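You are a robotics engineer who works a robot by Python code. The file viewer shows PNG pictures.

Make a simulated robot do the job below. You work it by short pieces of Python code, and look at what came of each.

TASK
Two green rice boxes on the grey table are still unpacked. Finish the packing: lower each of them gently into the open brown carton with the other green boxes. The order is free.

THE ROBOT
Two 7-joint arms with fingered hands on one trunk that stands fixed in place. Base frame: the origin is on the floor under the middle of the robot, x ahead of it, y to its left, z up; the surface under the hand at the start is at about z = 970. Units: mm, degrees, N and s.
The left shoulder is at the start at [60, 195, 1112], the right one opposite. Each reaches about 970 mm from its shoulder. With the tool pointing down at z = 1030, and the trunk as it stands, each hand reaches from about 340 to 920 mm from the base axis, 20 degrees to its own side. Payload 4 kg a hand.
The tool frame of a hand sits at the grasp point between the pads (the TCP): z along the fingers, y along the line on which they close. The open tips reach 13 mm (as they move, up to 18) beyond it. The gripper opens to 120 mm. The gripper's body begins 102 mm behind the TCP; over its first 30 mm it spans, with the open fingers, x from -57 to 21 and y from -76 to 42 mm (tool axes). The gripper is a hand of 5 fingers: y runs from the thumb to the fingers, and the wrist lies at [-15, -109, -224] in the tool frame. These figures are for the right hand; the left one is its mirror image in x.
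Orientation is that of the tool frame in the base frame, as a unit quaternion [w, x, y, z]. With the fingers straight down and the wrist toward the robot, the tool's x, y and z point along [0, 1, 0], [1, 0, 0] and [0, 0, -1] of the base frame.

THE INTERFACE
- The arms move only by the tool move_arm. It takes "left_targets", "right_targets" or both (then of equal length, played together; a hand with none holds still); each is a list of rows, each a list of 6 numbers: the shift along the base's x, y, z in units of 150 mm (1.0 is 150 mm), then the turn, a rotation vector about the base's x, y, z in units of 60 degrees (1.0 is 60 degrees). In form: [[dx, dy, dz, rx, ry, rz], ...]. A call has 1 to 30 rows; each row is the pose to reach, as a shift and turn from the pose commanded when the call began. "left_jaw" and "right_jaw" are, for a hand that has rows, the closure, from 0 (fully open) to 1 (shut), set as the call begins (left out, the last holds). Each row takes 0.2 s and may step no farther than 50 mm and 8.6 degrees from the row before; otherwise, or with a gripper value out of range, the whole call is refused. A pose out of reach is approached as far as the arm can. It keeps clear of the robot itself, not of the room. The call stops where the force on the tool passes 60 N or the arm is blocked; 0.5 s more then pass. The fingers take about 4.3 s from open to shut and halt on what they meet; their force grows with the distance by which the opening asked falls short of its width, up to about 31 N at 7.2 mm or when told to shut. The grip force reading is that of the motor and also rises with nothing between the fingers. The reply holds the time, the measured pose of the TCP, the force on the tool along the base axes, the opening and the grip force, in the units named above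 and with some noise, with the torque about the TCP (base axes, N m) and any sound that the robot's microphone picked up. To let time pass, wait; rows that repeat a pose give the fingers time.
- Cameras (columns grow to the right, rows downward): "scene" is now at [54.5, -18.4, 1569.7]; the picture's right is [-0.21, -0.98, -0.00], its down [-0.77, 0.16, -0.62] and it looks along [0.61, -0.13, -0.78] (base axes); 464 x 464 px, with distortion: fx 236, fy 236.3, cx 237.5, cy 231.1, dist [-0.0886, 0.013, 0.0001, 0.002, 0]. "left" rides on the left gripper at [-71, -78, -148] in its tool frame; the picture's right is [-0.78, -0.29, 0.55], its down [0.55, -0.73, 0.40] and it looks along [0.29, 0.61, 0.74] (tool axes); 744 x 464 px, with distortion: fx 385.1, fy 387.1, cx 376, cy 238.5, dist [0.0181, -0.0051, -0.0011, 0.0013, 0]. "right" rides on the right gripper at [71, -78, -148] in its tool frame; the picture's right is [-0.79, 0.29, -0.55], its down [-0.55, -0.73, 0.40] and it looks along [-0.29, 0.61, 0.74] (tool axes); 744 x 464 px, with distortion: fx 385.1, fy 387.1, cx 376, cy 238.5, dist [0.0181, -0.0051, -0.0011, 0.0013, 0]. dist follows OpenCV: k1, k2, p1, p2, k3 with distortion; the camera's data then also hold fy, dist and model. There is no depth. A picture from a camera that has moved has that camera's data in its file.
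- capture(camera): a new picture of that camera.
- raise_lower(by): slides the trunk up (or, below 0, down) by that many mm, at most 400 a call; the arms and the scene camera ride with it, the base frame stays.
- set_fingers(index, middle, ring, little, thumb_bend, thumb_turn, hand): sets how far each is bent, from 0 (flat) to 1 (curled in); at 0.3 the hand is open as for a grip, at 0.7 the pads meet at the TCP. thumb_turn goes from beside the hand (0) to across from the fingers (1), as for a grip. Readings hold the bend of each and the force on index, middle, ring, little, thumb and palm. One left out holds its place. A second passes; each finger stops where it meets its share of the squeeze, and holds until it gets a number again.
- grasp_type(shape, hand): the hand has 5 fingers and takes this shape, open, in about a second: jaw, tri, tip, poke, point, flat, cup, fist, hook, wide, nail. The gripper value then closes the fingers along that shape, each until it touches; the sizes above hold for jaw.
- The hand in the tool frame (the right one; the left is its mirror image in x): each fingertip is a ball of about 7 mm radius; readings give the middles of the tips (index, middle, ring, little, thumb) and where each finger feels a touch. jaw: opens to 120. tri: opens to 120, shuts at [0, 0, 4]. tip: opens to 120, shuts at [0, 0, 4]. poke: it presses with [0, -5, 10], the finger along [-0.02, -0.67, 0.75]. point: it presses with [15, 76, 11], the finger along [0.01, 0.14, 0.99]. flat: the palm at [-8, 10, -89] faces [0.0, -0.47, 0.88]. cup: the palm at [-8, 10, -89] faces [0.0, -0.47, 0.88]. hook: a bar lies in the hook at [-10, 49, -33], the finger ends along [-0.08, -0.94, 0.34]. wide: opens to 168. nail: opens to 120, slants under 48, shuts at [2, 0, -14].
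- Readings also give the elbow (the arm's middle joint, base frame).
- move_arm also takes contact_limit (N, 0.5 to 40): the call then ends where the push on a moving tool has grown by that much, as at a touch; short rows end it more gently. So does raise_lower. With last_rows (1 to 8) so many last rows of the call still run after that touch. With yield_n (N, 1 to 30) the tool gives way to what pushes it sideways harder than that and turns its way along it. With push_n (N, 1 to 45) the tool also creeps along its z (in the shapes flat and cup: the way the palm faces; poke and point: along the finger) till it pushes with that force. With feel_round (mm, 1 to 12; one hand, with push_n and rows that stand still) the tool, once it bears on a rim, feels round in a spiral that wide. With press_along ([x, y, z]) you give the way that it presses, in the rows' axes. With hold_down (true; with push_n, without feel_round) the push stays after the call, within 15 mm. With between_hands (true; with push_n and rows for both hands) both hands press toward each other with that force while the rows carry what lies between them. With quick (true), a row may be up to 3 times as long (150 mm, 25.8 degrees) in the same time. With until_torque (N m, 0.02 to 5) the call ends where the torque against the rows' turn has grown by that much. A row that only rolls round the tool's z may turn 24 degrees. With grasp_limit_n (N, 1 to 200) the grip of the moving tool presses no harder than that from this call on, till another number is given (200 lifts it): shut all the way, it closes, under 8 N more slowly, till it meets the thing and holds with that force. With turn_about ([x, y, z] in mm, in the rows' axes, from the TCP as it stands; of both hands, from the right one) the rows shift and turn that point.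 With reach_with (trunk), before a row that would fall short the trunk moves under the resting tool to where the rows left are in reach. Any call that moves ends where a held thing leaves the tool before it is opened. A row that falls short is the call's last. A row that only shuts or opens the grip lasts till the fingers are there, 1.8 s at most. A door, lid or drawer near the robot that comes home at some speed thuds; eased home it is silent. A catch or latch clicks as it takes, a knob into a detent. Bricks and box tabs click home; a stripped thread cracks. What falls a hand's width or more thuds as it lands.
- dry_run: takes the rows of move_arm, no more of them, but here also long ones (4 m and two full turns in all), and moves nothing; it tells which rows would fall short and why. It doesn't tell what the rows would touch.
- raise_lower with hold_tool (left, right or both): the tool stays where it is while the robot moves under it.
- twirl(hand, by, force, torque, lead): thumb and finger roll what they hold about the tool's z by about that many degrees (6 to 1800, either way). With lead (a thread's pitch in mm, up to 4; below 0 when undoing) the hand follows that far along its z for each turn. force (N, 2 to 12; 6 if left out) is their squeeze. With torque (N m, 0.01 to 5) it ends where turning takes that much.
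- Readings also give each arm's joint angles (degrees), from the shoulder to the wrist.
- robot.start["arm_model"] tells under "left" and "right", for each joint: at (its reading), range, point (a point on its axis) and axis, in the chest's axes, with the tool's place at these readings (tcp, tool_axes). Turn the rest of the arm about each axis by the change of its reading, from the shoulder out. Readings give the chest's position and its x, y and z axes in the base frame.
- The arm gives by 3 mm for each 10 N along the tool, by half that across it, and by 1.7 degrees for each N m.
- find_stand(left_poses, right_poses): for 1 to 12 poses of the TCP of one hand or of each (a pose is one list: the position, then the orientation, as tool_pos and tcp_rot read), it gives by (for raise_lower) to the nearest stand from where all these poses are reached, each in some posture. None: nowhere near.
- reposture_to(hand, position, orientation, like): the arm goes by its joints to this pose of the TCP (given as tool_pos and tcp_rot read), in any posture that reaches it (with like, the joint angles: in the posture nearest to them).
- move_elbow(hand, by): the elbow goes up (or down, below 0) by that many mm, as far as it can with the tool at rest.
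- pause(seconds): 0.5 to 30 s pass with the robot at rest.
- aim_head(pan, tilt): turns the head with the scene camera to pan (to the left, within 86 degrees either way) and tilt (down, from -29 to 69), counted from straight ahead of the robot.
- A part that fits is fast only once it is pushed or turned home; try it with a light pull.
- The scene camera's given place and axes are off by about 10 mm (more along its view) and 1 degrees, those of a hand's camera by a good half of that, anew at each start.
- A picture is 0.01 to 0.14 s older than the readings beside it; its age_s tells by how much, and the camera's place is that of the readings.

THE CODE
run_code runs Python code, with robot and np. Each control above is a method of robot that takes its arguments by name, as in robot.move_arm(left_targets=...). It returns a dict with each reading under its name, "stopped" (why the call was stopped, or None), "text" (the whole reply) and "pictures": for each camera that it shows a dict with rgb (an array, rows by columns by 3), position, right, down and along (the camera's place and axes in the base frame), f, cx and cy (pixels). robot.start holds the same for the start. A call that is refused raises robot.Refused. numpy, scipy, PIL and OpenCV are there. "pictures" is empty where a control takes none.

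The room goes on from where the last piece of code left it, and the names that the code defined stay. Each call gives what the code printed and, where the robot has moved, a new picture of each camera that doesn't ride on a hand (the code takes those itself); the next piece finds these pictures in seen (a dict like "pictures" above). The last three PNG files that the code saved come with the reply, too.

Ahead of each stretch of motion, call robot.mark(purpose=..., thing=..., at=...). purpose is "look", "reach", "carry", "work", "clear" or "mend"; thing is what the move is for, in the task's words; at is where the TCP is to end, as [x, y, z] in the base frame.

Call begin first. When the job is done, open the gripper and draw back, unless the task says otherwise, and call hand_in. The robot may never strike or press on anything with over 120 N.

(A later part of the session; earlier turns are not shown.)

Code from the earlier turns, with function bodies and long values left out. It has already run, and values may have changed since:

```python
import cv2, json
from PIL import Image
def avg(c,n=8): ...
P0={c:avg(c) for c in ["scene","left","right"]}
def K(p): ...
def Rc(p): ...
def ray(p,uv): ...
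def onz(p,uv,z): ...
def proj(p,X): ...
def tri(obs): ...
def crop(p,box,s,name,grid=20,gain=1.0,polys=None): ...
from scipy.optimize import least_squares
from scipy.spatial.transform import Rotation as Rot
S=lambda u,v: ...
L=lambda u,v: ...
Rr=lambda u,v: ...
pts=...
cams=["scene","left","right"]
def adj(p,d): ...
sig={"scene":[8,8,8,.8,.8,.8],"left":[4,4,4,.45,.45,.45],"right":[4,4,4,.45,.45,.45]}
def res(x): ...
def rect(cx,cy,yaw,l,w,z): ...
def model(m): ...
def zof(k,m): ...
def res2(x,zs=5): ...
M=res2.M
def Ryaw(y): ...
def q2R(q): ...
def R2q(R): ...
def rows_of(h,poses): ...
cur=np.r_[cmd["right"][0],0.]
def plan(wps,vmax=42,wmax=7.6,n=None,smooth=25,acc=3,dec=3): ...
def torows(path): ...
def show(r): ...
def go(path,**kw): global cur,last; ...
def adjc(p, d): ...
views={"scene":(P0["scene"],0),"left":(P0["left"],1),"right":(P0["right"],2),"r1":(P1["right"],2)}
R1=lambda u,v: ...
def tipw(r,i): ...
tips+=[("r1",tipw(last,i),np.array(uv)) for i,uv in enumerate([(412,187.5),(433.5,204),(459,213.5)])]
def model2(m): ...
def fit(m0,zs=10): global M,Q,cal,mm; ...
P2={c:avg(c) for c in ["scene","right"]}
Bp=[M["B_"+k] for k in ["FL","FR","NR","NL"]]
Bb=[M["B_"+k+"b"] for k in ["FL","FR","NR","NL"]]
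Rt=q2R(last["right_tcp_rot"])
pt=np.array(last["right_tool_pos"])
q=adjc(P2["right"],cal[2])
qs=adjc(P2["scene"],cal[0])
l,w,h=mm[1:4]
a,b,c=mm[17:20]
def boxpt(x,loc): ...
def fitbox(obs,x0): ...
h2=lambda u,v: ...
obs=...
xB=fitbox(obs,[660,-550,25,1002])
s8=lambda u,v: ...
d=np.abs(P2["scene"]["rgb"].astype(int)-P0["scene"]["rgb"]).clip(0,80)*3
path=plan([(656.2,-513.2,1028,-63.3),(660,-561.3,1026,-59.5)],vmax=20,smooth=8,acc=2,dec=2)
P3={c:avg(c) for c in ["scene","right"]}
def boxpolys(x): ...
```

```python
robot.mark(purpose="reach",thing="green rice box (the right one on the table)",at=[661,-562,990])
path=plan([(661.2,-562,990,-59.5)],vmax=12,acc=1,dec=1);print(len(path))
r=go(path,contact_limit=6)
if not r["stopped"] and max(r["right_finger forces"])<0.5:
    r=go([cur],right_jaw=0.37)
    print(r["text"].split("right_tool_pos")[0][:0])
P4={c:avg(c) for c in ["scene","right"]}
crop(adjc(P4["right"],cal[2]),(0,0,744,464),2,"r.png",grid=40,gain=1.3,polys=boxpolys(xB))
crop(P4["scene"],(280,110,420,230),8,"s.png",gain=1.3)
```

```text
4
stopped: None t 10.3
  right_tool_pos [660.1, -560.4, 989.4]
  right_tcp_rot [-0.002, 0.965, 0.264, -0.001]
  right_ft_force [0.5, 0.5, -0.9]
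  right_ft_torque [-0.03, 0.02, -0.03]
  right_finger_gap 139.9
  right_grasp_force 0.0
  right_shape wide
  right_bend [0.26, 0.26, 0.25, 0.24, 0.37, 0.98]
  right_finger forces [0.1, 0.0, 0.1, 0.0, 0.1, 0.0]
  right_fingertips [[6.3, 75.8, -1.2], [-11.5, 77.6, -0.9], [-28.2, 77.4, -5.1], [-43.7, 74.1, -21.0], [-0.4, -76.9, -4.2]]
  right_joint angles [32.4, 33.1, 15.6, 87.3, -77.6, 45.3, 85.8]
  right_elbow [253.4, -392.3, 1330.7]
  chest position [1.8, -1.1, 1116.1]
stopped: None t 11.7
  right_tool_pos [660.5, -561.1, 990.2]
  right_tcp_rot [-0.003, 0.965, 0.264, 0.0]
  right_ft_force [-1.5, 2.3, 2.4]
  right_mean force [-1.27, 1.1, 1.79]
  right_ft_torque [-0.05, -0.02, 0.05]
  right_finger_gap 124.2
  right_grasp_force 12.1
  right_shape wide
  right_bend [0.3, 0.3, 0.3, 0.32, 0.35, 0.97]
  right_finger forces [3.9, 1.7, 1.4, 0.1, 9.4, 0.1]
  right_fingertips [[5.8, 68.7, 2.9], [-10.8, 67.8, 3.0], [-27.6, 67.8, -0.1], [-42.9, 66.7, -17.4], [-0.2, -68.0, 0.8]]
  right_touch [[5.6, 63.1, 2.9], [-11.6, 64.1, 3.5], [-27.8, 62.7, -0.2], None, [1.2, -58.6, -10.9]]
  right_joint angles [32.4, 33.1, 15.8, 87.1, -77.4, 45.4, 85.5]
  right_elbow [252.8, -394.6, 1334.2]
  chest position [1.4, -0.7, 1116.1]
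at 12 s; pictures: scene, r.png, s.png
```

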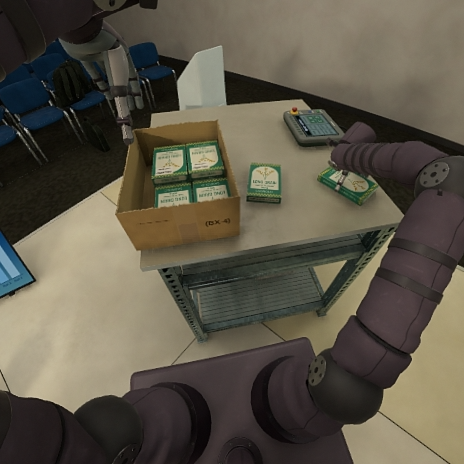

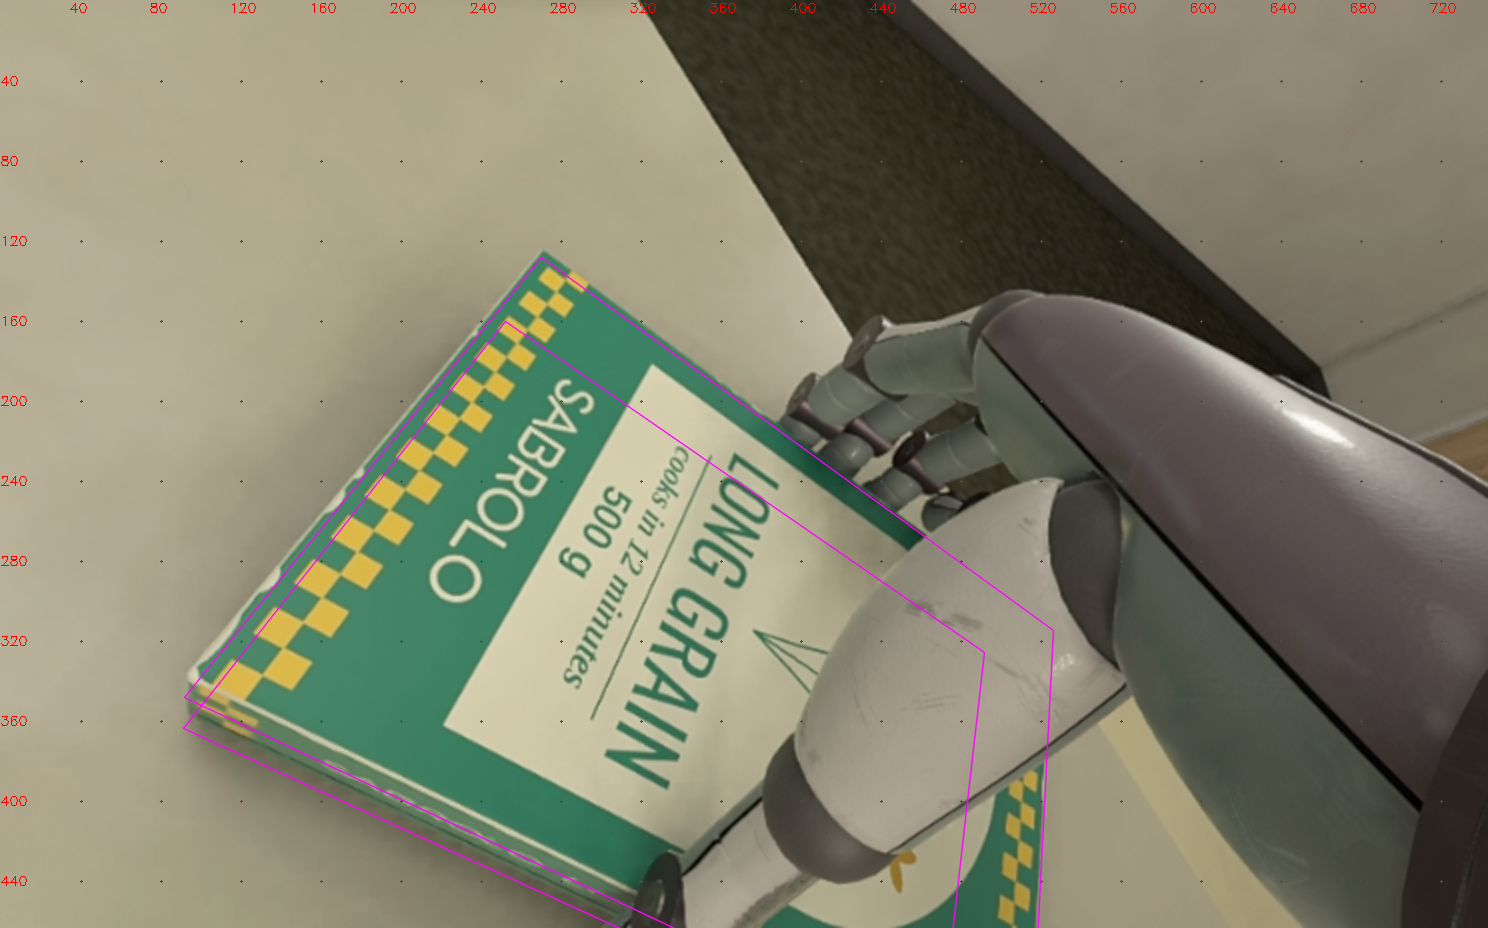

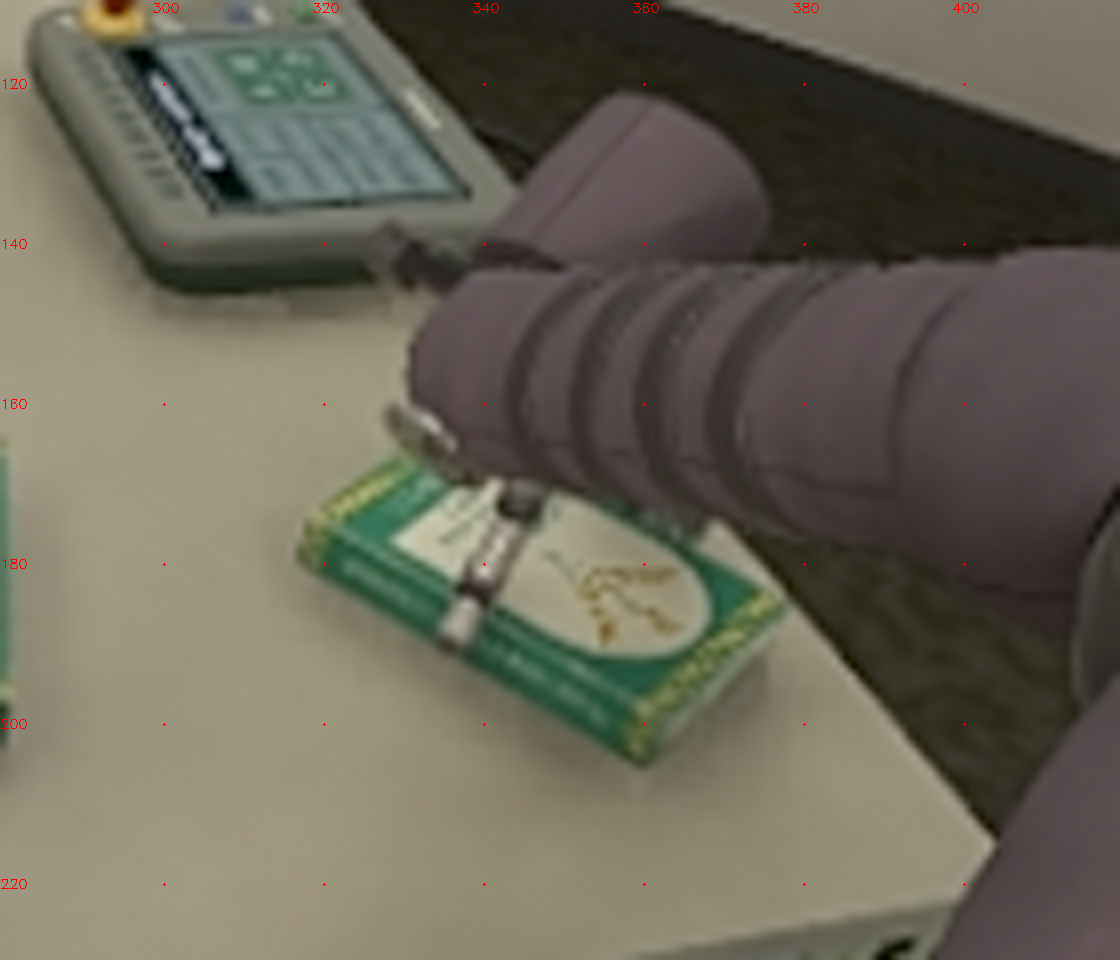

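```python
robot.mark(purpose="carry",thing="green rice box into the open brown carton",at=[620,-27,1056])
r=robot.pause(seconds=0.5);show(r)
if r["right_grasp_force"]>18:
    path=plan([(661.2,-560,1025,-59.5)],vmax=12,acc=3,dec=1);print(len(path))
    r=go(path)
    P5={c:avg(c) for c in ["scene","right"]}
    crop(adjc(P5["right"],cal[2]),(0,0,744,464),2,"r.png",grid=40,gain=1.3)
    crop(P5["scene"],(280,110,420,230),8,"s.png",gain=1.3)
```

```text
stopped: None t 12.2
  right_tool_pos [660.5, -561.0, 990.5]
  right_tcp_rot [-0.003, 0.965, 0.264, 0.0]
  right_ft_force [-1.3, 1.4, 3.3]
  right_mean force [-1.62, 1.55, 3.21]
  right_ft_torque [0.08, 0.02, 0.04]
  right_finger_gap 123.2
  right_grasp_force 15.8
  right_shape wide
  right_bend [0.3, 0.3, 0.3, 0.32, 0.28, 0.97]
  right_finger forces [5.4, 2.4, 2.3, 0.0, 13.3, 0.0]
  right_fingertips [[6.1, 67.1, 4.4], [-10.8, 67.8, 3.0], [-27.0, 67.8, 0.3], [-42.9, 66.7, -17.4], [-0.2, -68.0, 0.8]]
  right_touch [[6.2, 63.2, 4.2], [-11.5, 62.8, 3.3], [-27.0, 62.3, -0.1], None, [0.0, -58.2, -10.2]]
  right_joint angles [32.4, 33.1, 15.8, 87.1, -77.4, 45.4, 85.5]
  right_elbow [252.8, -394.6, 1334.2]
  chest position [1.4, -0.7, 1116.1]
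at 12 s; pictures: scene
```

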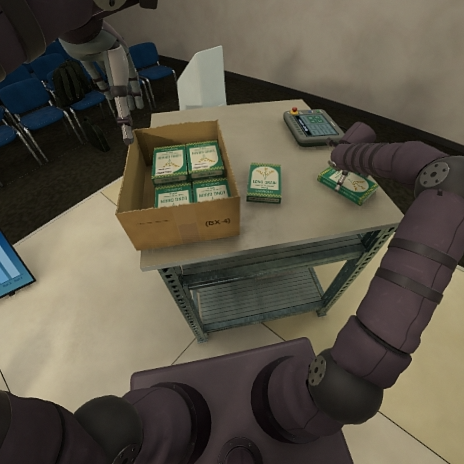

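```python
path=plan([(661.2,-560,1022,-59.5)],vmax=11,acc=3,dec=1);print(len(path))
r=go(path)
P5={c:avg(c) for c in ["scene","right"]}
crop(adjc(P5["right"],cal[2]),(0,0,744,464),2,"r.png",grid=40,gain=1.3)
crop(P5["scene"],(280,110,420,230),8,"s.png",gain=1.3)
```

```text
5
stopped: None t 13.9
  right_tool_pos [659.8, -559.6, 1021.9]
  right_tcp_rot [-0.003, 0.965, 0.264, -0.001]
  right_ft_force [1.4, 0.3, -5.7]
  right_ft_torque [-0.01, -0.05, 0.01]
  right_finger_gap 122.4
  right_grasp_force 29.5
  right_shape wide
  right_bend [0.3, 0.3, 0.3, 0.32, 0.31, 0.97]
  right_finger forces [13.9, 7.3, 4.4, 0.0, 23.9, 0.0]
  right_fingertips [[5.8, 67.9, 4.1], [-11.1, 67.5, 3.7], [-27.0, 67.8, 0.3], [-43.0, 66.3, -17.5], [0.1, -65.5, 2.3]]
  right_touch [[6.2, 65.0, 4.5], [-11.2, 64.0, 4.7], [-28.0, 63.8, 0.3], None, [1.0, -57.1, -9.3]]
  right_joint angles [31.6, 30.9, 16.8, 85.7, -74.0, 48.0, 81.8]
  right_elbow [246.1, -388.0, 1341.9]
  chest position [2.1, -1.4, 1116.0]
at 14 s; pictures: scene, r.png, s.png
```

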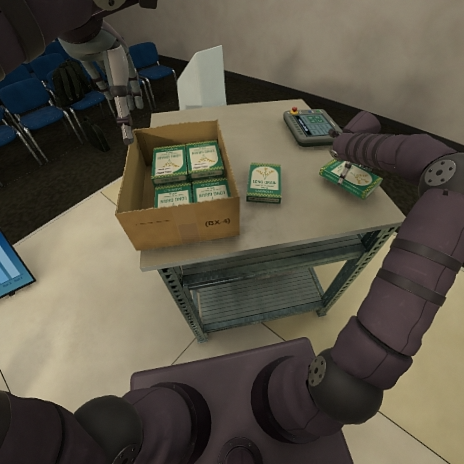

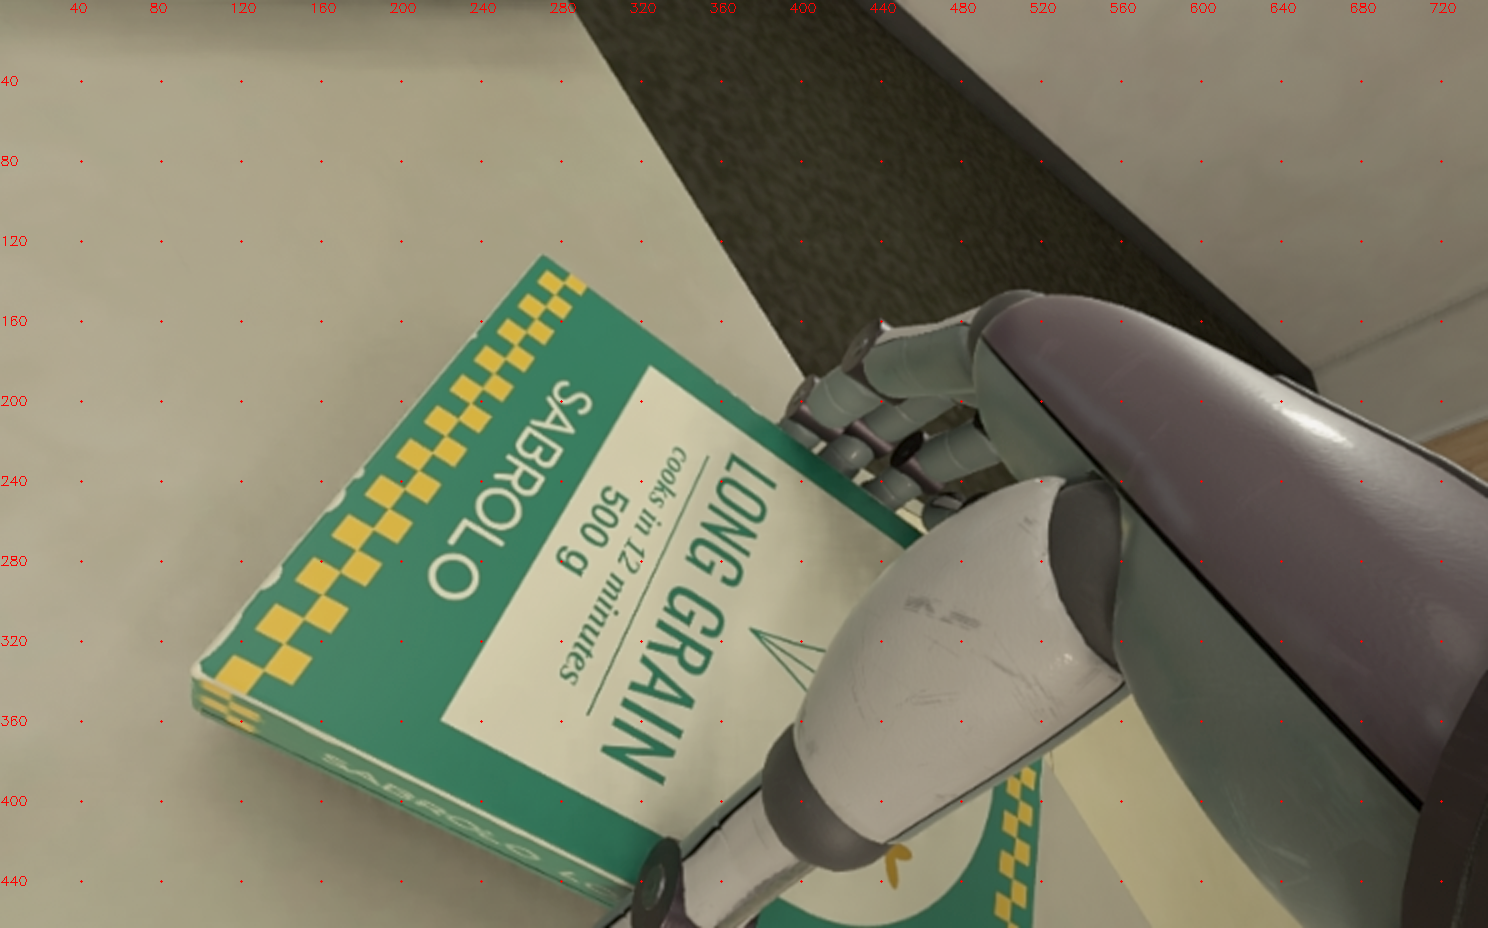

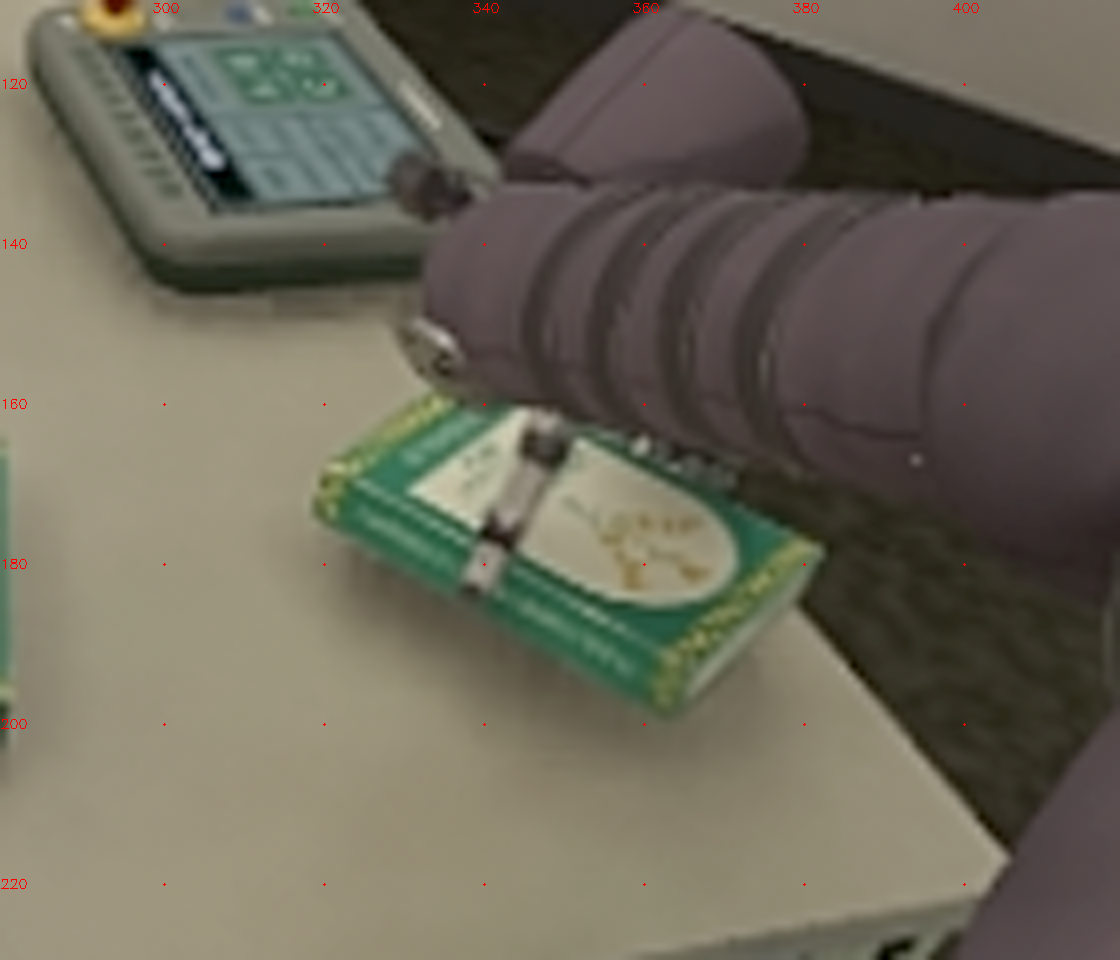

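```python
path=plan([(650,-440,1135,-10),(630,-240,1192,55),(617,-24,1182,89)],vmax=38,wmax=7.6,smooth=40);print(len(path));print(path.round())
d=robot.dry_run(right_targets=torows(path));print(d["text"])
if d["text"].startswith("every"):
    r=go(path)
    P6={c:avg(c) for c in ["scene","right","left"]}
    def cartonpolys():
        return [[M["rim"+k] for k in ["FL","FR","NR","NL"]],[M["far_"+k] for k in ["FL","FR","NR","NL"]]]
    crop(adjc(P6["right"],cal[2]),(0,0,744,464),2,"r.png",grid=40,gain=1.3,polys=cartonpolys()[1:])
    crop(adjc(P6["left"],cal[1]),(310,20,744,440),3,"l.png",gain=1.3,polys=cartonpolys())
    crop(adjc(P6["scene"],cal[0]),(100,80,300,260),6,"s.png",gain=1.3,polys=cartonpolys())
```

```text
24
[[ 661. -556. 1026.  -58.]
 [ 660. -546. 1035.  -54.]
 [ 658. -530. 1050.  -47.]
 [ 657. -512. 1067.  -40.]
 [ 655. -495. 1084.  -33.]
 [ 653. -477. 1100.  -25.]
 [ 652. -459. 1116.  -18.]
 [ 650. -440. 1129.  -11.]
 [ 648. -419. 1140.   -3.]
 [ 646. -397. 1147.    4.]
 [ 643. -375. 1154.   11.]
 [ 641. -352. 1160.   19.]
 [ 639. -330. 1166.   26.]
 [ 637. -307. 1173.   33.]
 [ 634. -285. 1179.   40.]
 [ 632. -260. 1185.   48.]
 [ 630. -231. 1189.   55.]
 [ 627. -195. 1189.   62.]
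 [ 625. -159. 1188.   68.]
 [ 623. -122. 1187.   74.]
 [ 621.  -86. 1185.   79.]
 [ 619.  -53. 1183.   84.]
 [ 618.  -32. 1182.   88.]
 [ 617.  -24. 1182.   89.]]
every row is in reach
right fingertips at the last pose, as now bent (base frame): [[611.0, 45.0, 1177.0], [628.0, 45.0, 1177.0], [644.0, 45.0, 1181.0], [660.0, 42.0, 1198.0], [615.0, -89.0, 1179.0]]
stopped: None t 20.0
  right_tool_pos [616.5, -23.2, 1181.9]
  right_tcp_rot [0.0, 0.009, 1.0, 0.001]
  right_ft_force [-0.9, 0.7, -6.0]
  right_ft_torque [0.0, 0.05, 0.02]
  right_finger_gap 119.2
  right_grasp_force 31.0
  right_shape wide
  right_bend [0.31, 0.3, 0.3, 0.32, 0.3, 0.97]
  right_finger forces [15.8, 8.1, 4.0, 0.0, 26.3, 0.0]
  right_fingertips [[6.3, 65.6, 3.6], [-11.0, 66.5, 4.2], [-27.5, 67.5, 0.7], [-43.3, 65.8, -16.3], [0.4, -67.2, 0.6]]
  right_touch [[5.7, 63.3, 4.2], [-10.5, 62.9, 4.6], [-28.1, 62.0, 0.5], None, [-0.3, -58.0, -10.2]]
  right_joint angles [16.1, 45.2, 69.7, 71.4, -30.4, 76.7, -43.9]
  right_elbow [321.4, -312.0, 1322.4]
  chest position [2.4, 0.7, 1115.5]
at 20 s; pictures: scene, r.png, l.png, s.png
```

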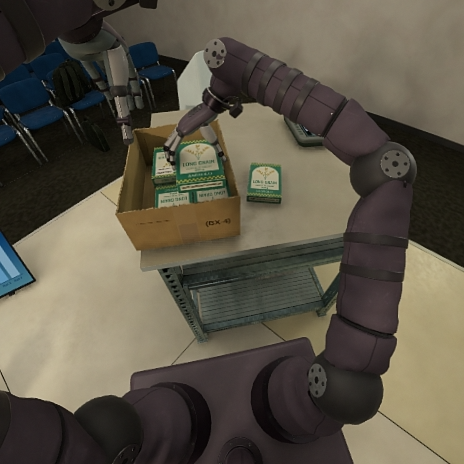

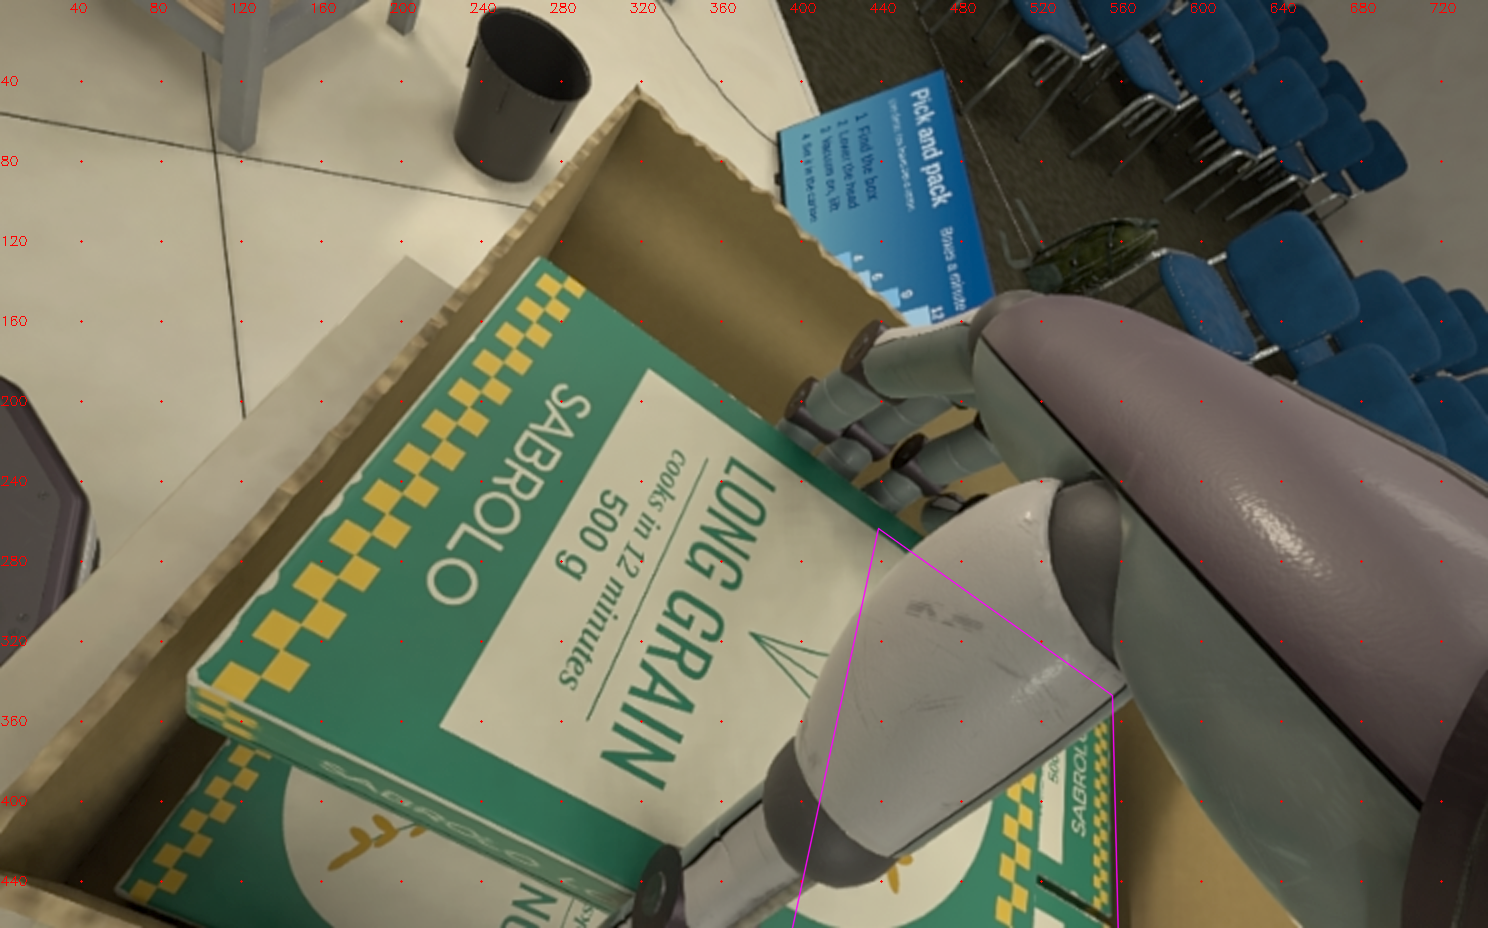

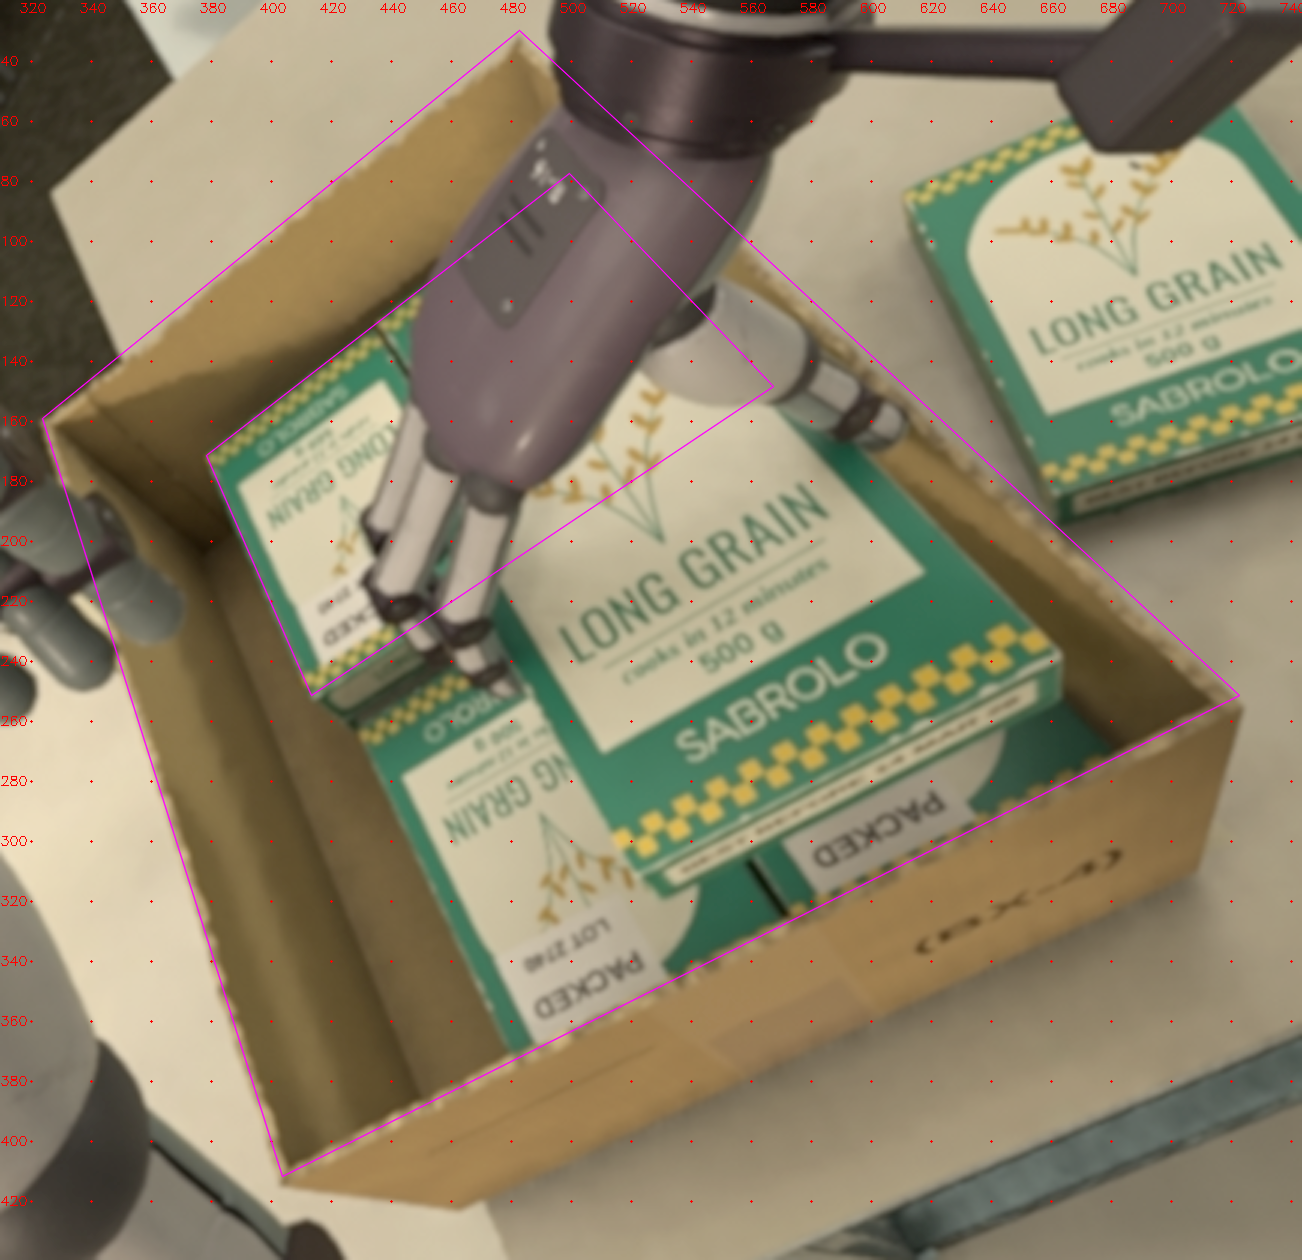

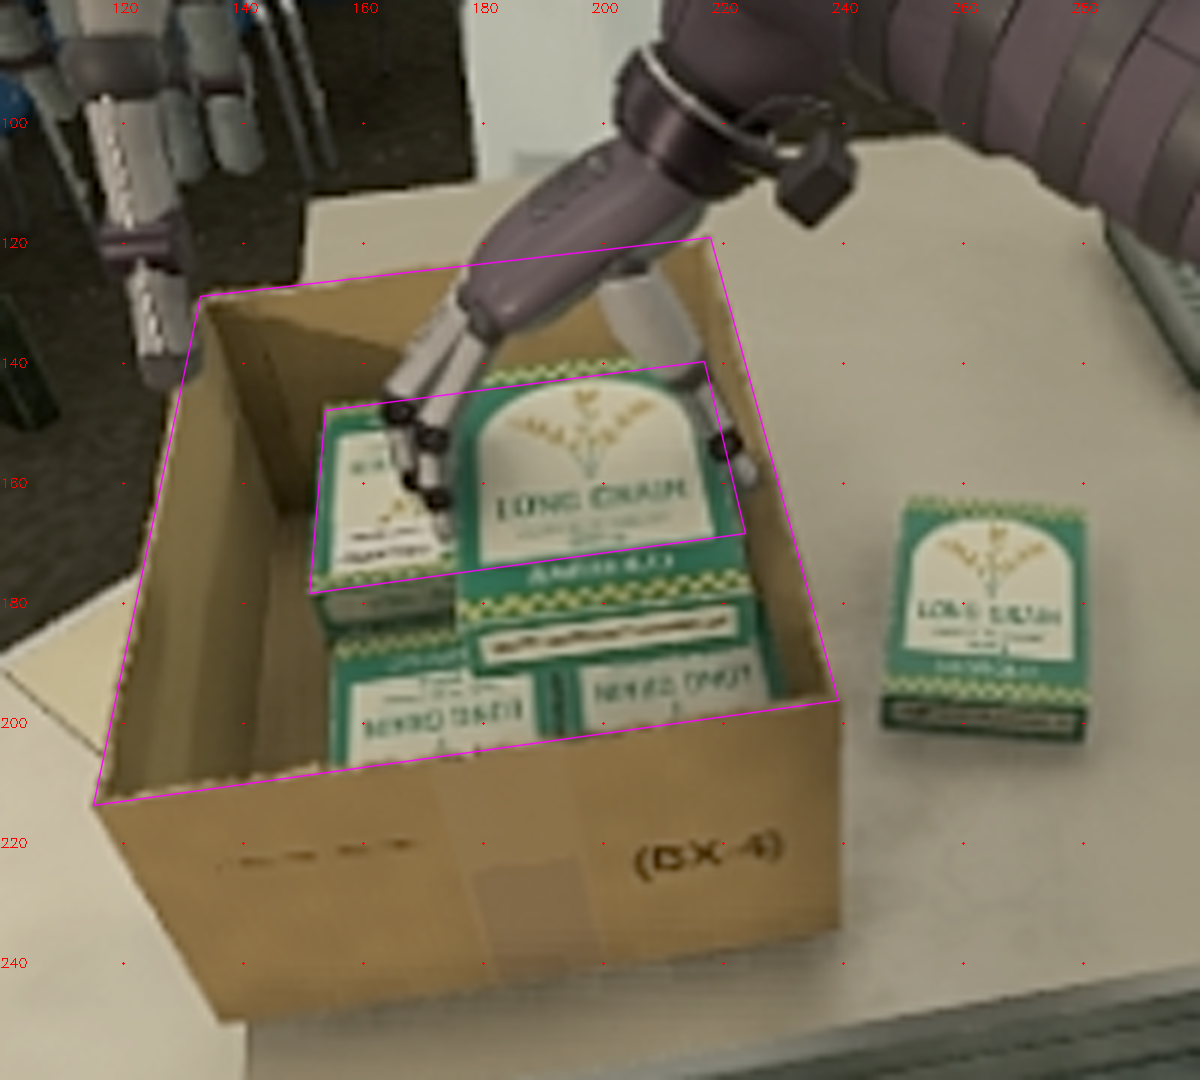

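```python
print(P6["left"]["position"],P0["left"]["position"],P6["left"]["along"],P0["left"]["along"])
g=lambda p,b:cv2.cvtColor(p["rgb"],cv2.COLOR_RGB2GRAY)[b[1]:b[3],b[0]:b[2]].astype(np.float32)
print(cv2.phaseCorrelate(g(P0["left"],(380,330,744,464)),g(P6["left"],(380,330,744,464))),cv2.phaseCorrelate(g(P0["scene"],(100,200,330,340)),g(P6["scene"],(100,200,330,340))))
views.update({"r2":(P2["right"],2),"r3":(P3["right"],2),"r6":(P6["right"],2)})
H=lambda v:(lambda u,w_:(v,np.array([u/2-.5,w_/2-.5])))
R2,R3,R6=H("r2"),H("r3"),H("r6")
S6=lambda u,v:("scene",np.array([100+u/6-.5-.3,80+v/6-.5-.3]))
pts["rimNL"].append(R6(639,84));pts["far_FL"].append(R6(1112,697))
pts["near_NR"]=[R6(113,888)]
# free boxes: label frame (u toward the arch, v left)
fb={"B2":dict(x=[656.8,-562.7,1002,0,0,210.5],flat=True,z=1002.4,obs={"NL":[R2(616,253),R3(495,326)],"NR":[R2(432,593),R3(176,719)],"w1":[R2(712,345),R3(592,426)],"w2":[R2(610,625),R3(395,757)],"st":[R2(820,554),R3(679,664)]}),
"H6":dict(x=[620,-22,1194,0,0,-1],flat=False,z=None,obs={"NL":[R6(541,256),L(638,873),S6(458,628)],"NR":[R6(186,675),L(1062,655),S6(754,594)],"w1":[R6(648,369),L(603,753),S6(481,566)],"w2":[R6(439,727),L(927,571),S6(714,538)],"st":[R6(750,632),L(662,542),S6(591,480)],"NLb":[L(664,900),S6(466,676)],"NRb":[L(1060,700),S6(752,643),R6(187,712)]})}
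lines=[("r6",h2(0,834),"rimNL","rimNR"),("r6",h2(300,466),"rimNL","rimNR"),("r6",h2(8,886),"rimNR","rimFR"),("r6",h2(905,317),"rimNL","rimFL")]
def locs(m):
    l,w,h=m[1:4];a,b,c=m[17:20]
    D={"w1":(a,b,0),"w2":(a,-b,0),"st":(c,0,0)}
    for k,(sx,sy) in {"FL":(1,1),"FR":(1,-1),"NR":(-1,-1),"NL":(-1,1)}.items():
        D[k]=(sx*l/2,sy*w/2,0);D[k+"b"]=(sx*l/2,sy*w/2,-h)
    return D
def bp(x,loc): return np.array(x[:3])+Rot.from_euler("xyz",x[3:6],degrees=True).apply(loc)
def fit2():
    global M,Q,mm,cal
    m0=mm.copy();free=[k for k in pts if k not in model2(m0)];rv=[v for v in views if views[v][1]==2];n=len(free)*2
    def res(x):
        Q={v:adjc(p,x[6*i:6*i+6]) for v,(p,i) in views.items()}
        m=x[18:38];M=model2(m);r=[]
        for k,xy in zip(free,x[38:38+n].reshape(-1,2)): M[k]=np.r_[xy,zof(k,m)]
        e=x[38+n:].reshape(-1,6)
        for v,d in zip(rv,e): Q[v]=adjc(Q[v],d);r+=list(d/[.8,.8,.8,.1,.1,.1])
        for k in pts:
            for c,uv in pts[k]: r+=list((proj(Q[c],M[k])[0]-uv)/(.6 if c in cams else 1.0))
        D=locs(m)
        for (nm,B),xb in zip(fb.items(),e[len(rv):]):
            B["fit"]=xb
            for k,o in B["obs"].items():
                for c,uv in o: r+=list((proj(Q[c],bp(xb,D[k]))[0]-uv)/(.6 if c in cams else 1.0))
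            if B["flat"]: r+=list(xb[3:5]/.05)
            if B["z"]: r+=[(xb[2]-B["z"])/1.5,(xb[2]-m[0]-m[3])/.2]
        for v,uv,k1,k2 in lines:
            o,d=ray(Q[v],uv);nn=np.cross(M[k1]-o,M[k2]-o);r.append(d@nn/np.linalg.norm(nn)*385/2)
        for v,X,uv in tips: r+=list((proj(Q[v],X)[0]-uv)/2.5)
        for i,c in enumerate(cams): r+=list(x[6*i:6*i+6]/sig[c])
        res.M=M;res.Q=Q
        return np.array(r)
    xy0=[onz(views[pts[k][0][0]][0],pts[k][0][1],zof(k,m0))[:2] for k in free]
    so=least_squares(res,np.r_[cal.ravel(),m0,np.ravel(xy0),np.zeros(6*len(rv)),np.ravel([B["x"] for B in fb.values()])],loss="soft_l1",f_scale=2,max_nfev=25)
    res(so.x);M=res.M;Q=res.Q;mm=so.x[18:38];cal=so.x[:18].reshape(3,6)
    print(cal.round(2),np.std(so.fun),np.abs(so.fun).max());print(mm.round(1))
    for k,B in fb.items(): B["x"]=B["fit"].copy();print(k,B["x"].round(1))
sig["right"]=[4,4,8,.45,.45,.45];sig["left"]=[4,4,8,.45,.45,.45];sig["scene"]=[8,8,14,.8,.8,.8]
fit2()
for k in M:
    if k[0] not in "AB": print(k,M[k].round(1))
D=locs(mm)
for k in ["FL","FR","NR","NL","FLb","FRb","NRb","NLb"]: print(k,bp(fb["H6"]["x"],D[k]).round(1))
```

```text
[ 404.7   10.6 1528.2] [ 405.8    9.1 1528.4] [ 0.6101  0.2863 -0.7388] [ 0.6124  0.2861 -0.737 ]
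((0.5301751542701822, 0.3845267923912843), 0.9499422948389877) ((0.03251399862951132, -0.001210084984279547), 0.9041580232205214)
[[  0.34  -2.27   6.59  -0.05  -0.67  -0.35]
 [ -1.85   0.45  -3.89   0.25  -0.3    0.06]
 [  3.59  -0.92 -13.39   0.41   0.2    0.16]] 0.7438088362504288 4.311961180851327
[ 972.9  188.3  119.7   29.3  723.6 -253.3  -17.6  652.7 -514.3   26.9  729.3   45.2   -0.8  437.   321.3  165.7 1068.2  -56.3   49.8   -4.2]
B2 [ 657.4 -562.6 1002.2    0.    -0.   210.8]
H6 [ 620.8  -20.3 1192.3    0.4   -1.    -1.5]
rimFL [ 950.   202.7 1138.6]
rimFR [ 945.4 -118.6 1138.6]
rimNR [ 508.5 -112.3 1138.6]
rimNL [ 513.1  208.9 1138.6]
botFL [950.  202.7 972.9]
botFR [ 945.4 -118.6  972.9]
botNR [ 508.5 -112.3  972.9]
botNL [513.1 208.9 972.9]
far_FR [ 917.  -106.5 1068.2]
far_FL [ 918.1  140.8 1068.2]
far_NL [ 728.7  144.4 1068.2]
far_NR [ 728.1 -103.1 1068.2]
farR_NL [ 729.5   16.3 1068.2]
farR_st [ 830.7  -43.7 1068.2]
farR_w [ 884.1    5.5 1068.2]
nearR_w [ 682.5    0.9 1038.9]
nearL_w [ 680.5   26.9 1038.9]
nearR_st [ 629.2  -48.2 1038.9]
near_FL [ 719.3  138.5 1038.9]
near_FR [ 713.6 -110.  1038.9]
nearR_FL [ 716.6   12.2 1038.9]
near_NR [ 527.1 -105.5 1038.9]
FL [ 716.5   37.1 1194.4]
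FR [ 713.4  -82.6 1193.6]
NR [ 525.2  -77.8 1190.2]
NL [ 528.2   41.9 1191. ]
FLb [ 717.    37.3 1165.1]
FRb [ 714.   -82.4 1164.3]
NRb [ 525.7  -77.6 1160.9]
NLb [ 528.8   42.1 1161.8]
at 20 s; pictures: none, as the robot has not moved
```

```python
robot.mark(purpose="carry",thing="green rice box into the open brown carton",at=[618,-30,1057])
path=plan([(617.6,-27.5,1135,89.4),(617.6,-30,1074,89.5)],vmax=18,acc=2,dec=3,smooth=10);print(len(path))
r=go(path)
f=np.array(r["right_ft_force"])
if not r["stopped"] and np.linalg.norm(f[:2])<3 and f[2]<-3.5:
    path=plan([(617.6,-30,1053,89.5)],vmax=3,acc=1,dec=1);print(len(path))
    r=go(path,contact_limit=5)
P7={c:avg(c) for c in ["scene","right","left"]}
crop(P7["right"],(0,0,744,464),2,"r.png",grid=40,gain=1.3)
crop(P7["left"],(310,20,744,440),3,"l.png",gain=1.3)
crop(P7["scene"],(100,80,300,260),6,"s.png",gain=1.3)
```

```text
9
stopped: None t 22.4
  right_tool_pos [616.0, -29.5, 1072.6]
  right_tcp_rot [-0.001, 0.005, 1.0, 0.002]
  right_ft_force [0.3, -0.1, -4.4]
  right_ft_torque [0.01, 0.0, 0.02]
  right_finger_gap 119.2
  right_grasp_force 30.8
  right_shape wide
  right_bend [0.31, 0.3, 0.3, 0.32, 0.3, 0.97]
  right_finger forces [15.9, 8.2, 3.9, 0.0, 26.5, 0.1]
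  right_fingertips [[6.3, 67.5, 3.7], [-11.0, 66.5, 4.2], [-27.5, 67.5, 0.7], [-43.3, 65.8, -16.3], [0.4, -67.2, 0.6]]
  right_touch [[5.9, 62.1, 3.3], [-10.9, 62.5, 3.4], [-28.1, 62.1, -0.5], None, [0.1, -58.0, -10.8]]
  right_joint angles [23.3, 48.5, 66.7, 84.7, -32.6, 64.1, -46.8]
  right_elbow [327.5, -344.2, 1294.9]
  chest position [2.4, 0.6, 1115.9]
8
stopped: stopped in row 8 (right hand): the force on the tool changed by as much as was asked; the commanded pose now lies on the row's line, as far along as the tool got t 24.6
  right_tool_pos [616.5, -28.9, 1059.8]
  right_tcp_rot [-0.001, 0.005, 1.0, -0.001]
  right_ft_force [-0.4, 0.4, -2.2]
  right_ft_torque [-0.15, 0.01, 0.03]
  right_finger_gap 118.9
  right_grasp_force 30.9
  right_shape wide
  right_bend [0.31, 0.3, 0.3, 0.32, 0.3, 0.97]
  right_finger forces [16.3, 8.0, 3.9, 0.0, 27.4, 0.0]
  right_fingertips [[5.7, 66.0, 4.6], [-11.0, 66.5, 4.2], [-27.5, 67.5, 0.7], [-43.3, 65.8, -16.3], [0.4, -67.2, 0.6]]
  right_touch [[6.7, 63.0, 3.2], [-10.6, 63.3, 3.7], [-28.5, 62.1, -0.8], None, [0.2, -58.3, -9.9]]
  right_joint angles [23.5, 49.1, 65.7, 85.9, -33.0, 62.6, -47.2]
  right_elbow [323.9, -344.5, 1291.7]
  chest position [2.2, 0.7, 1115.8]
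at 25 s; pictures: scene, r.png, l.png, s.png
```

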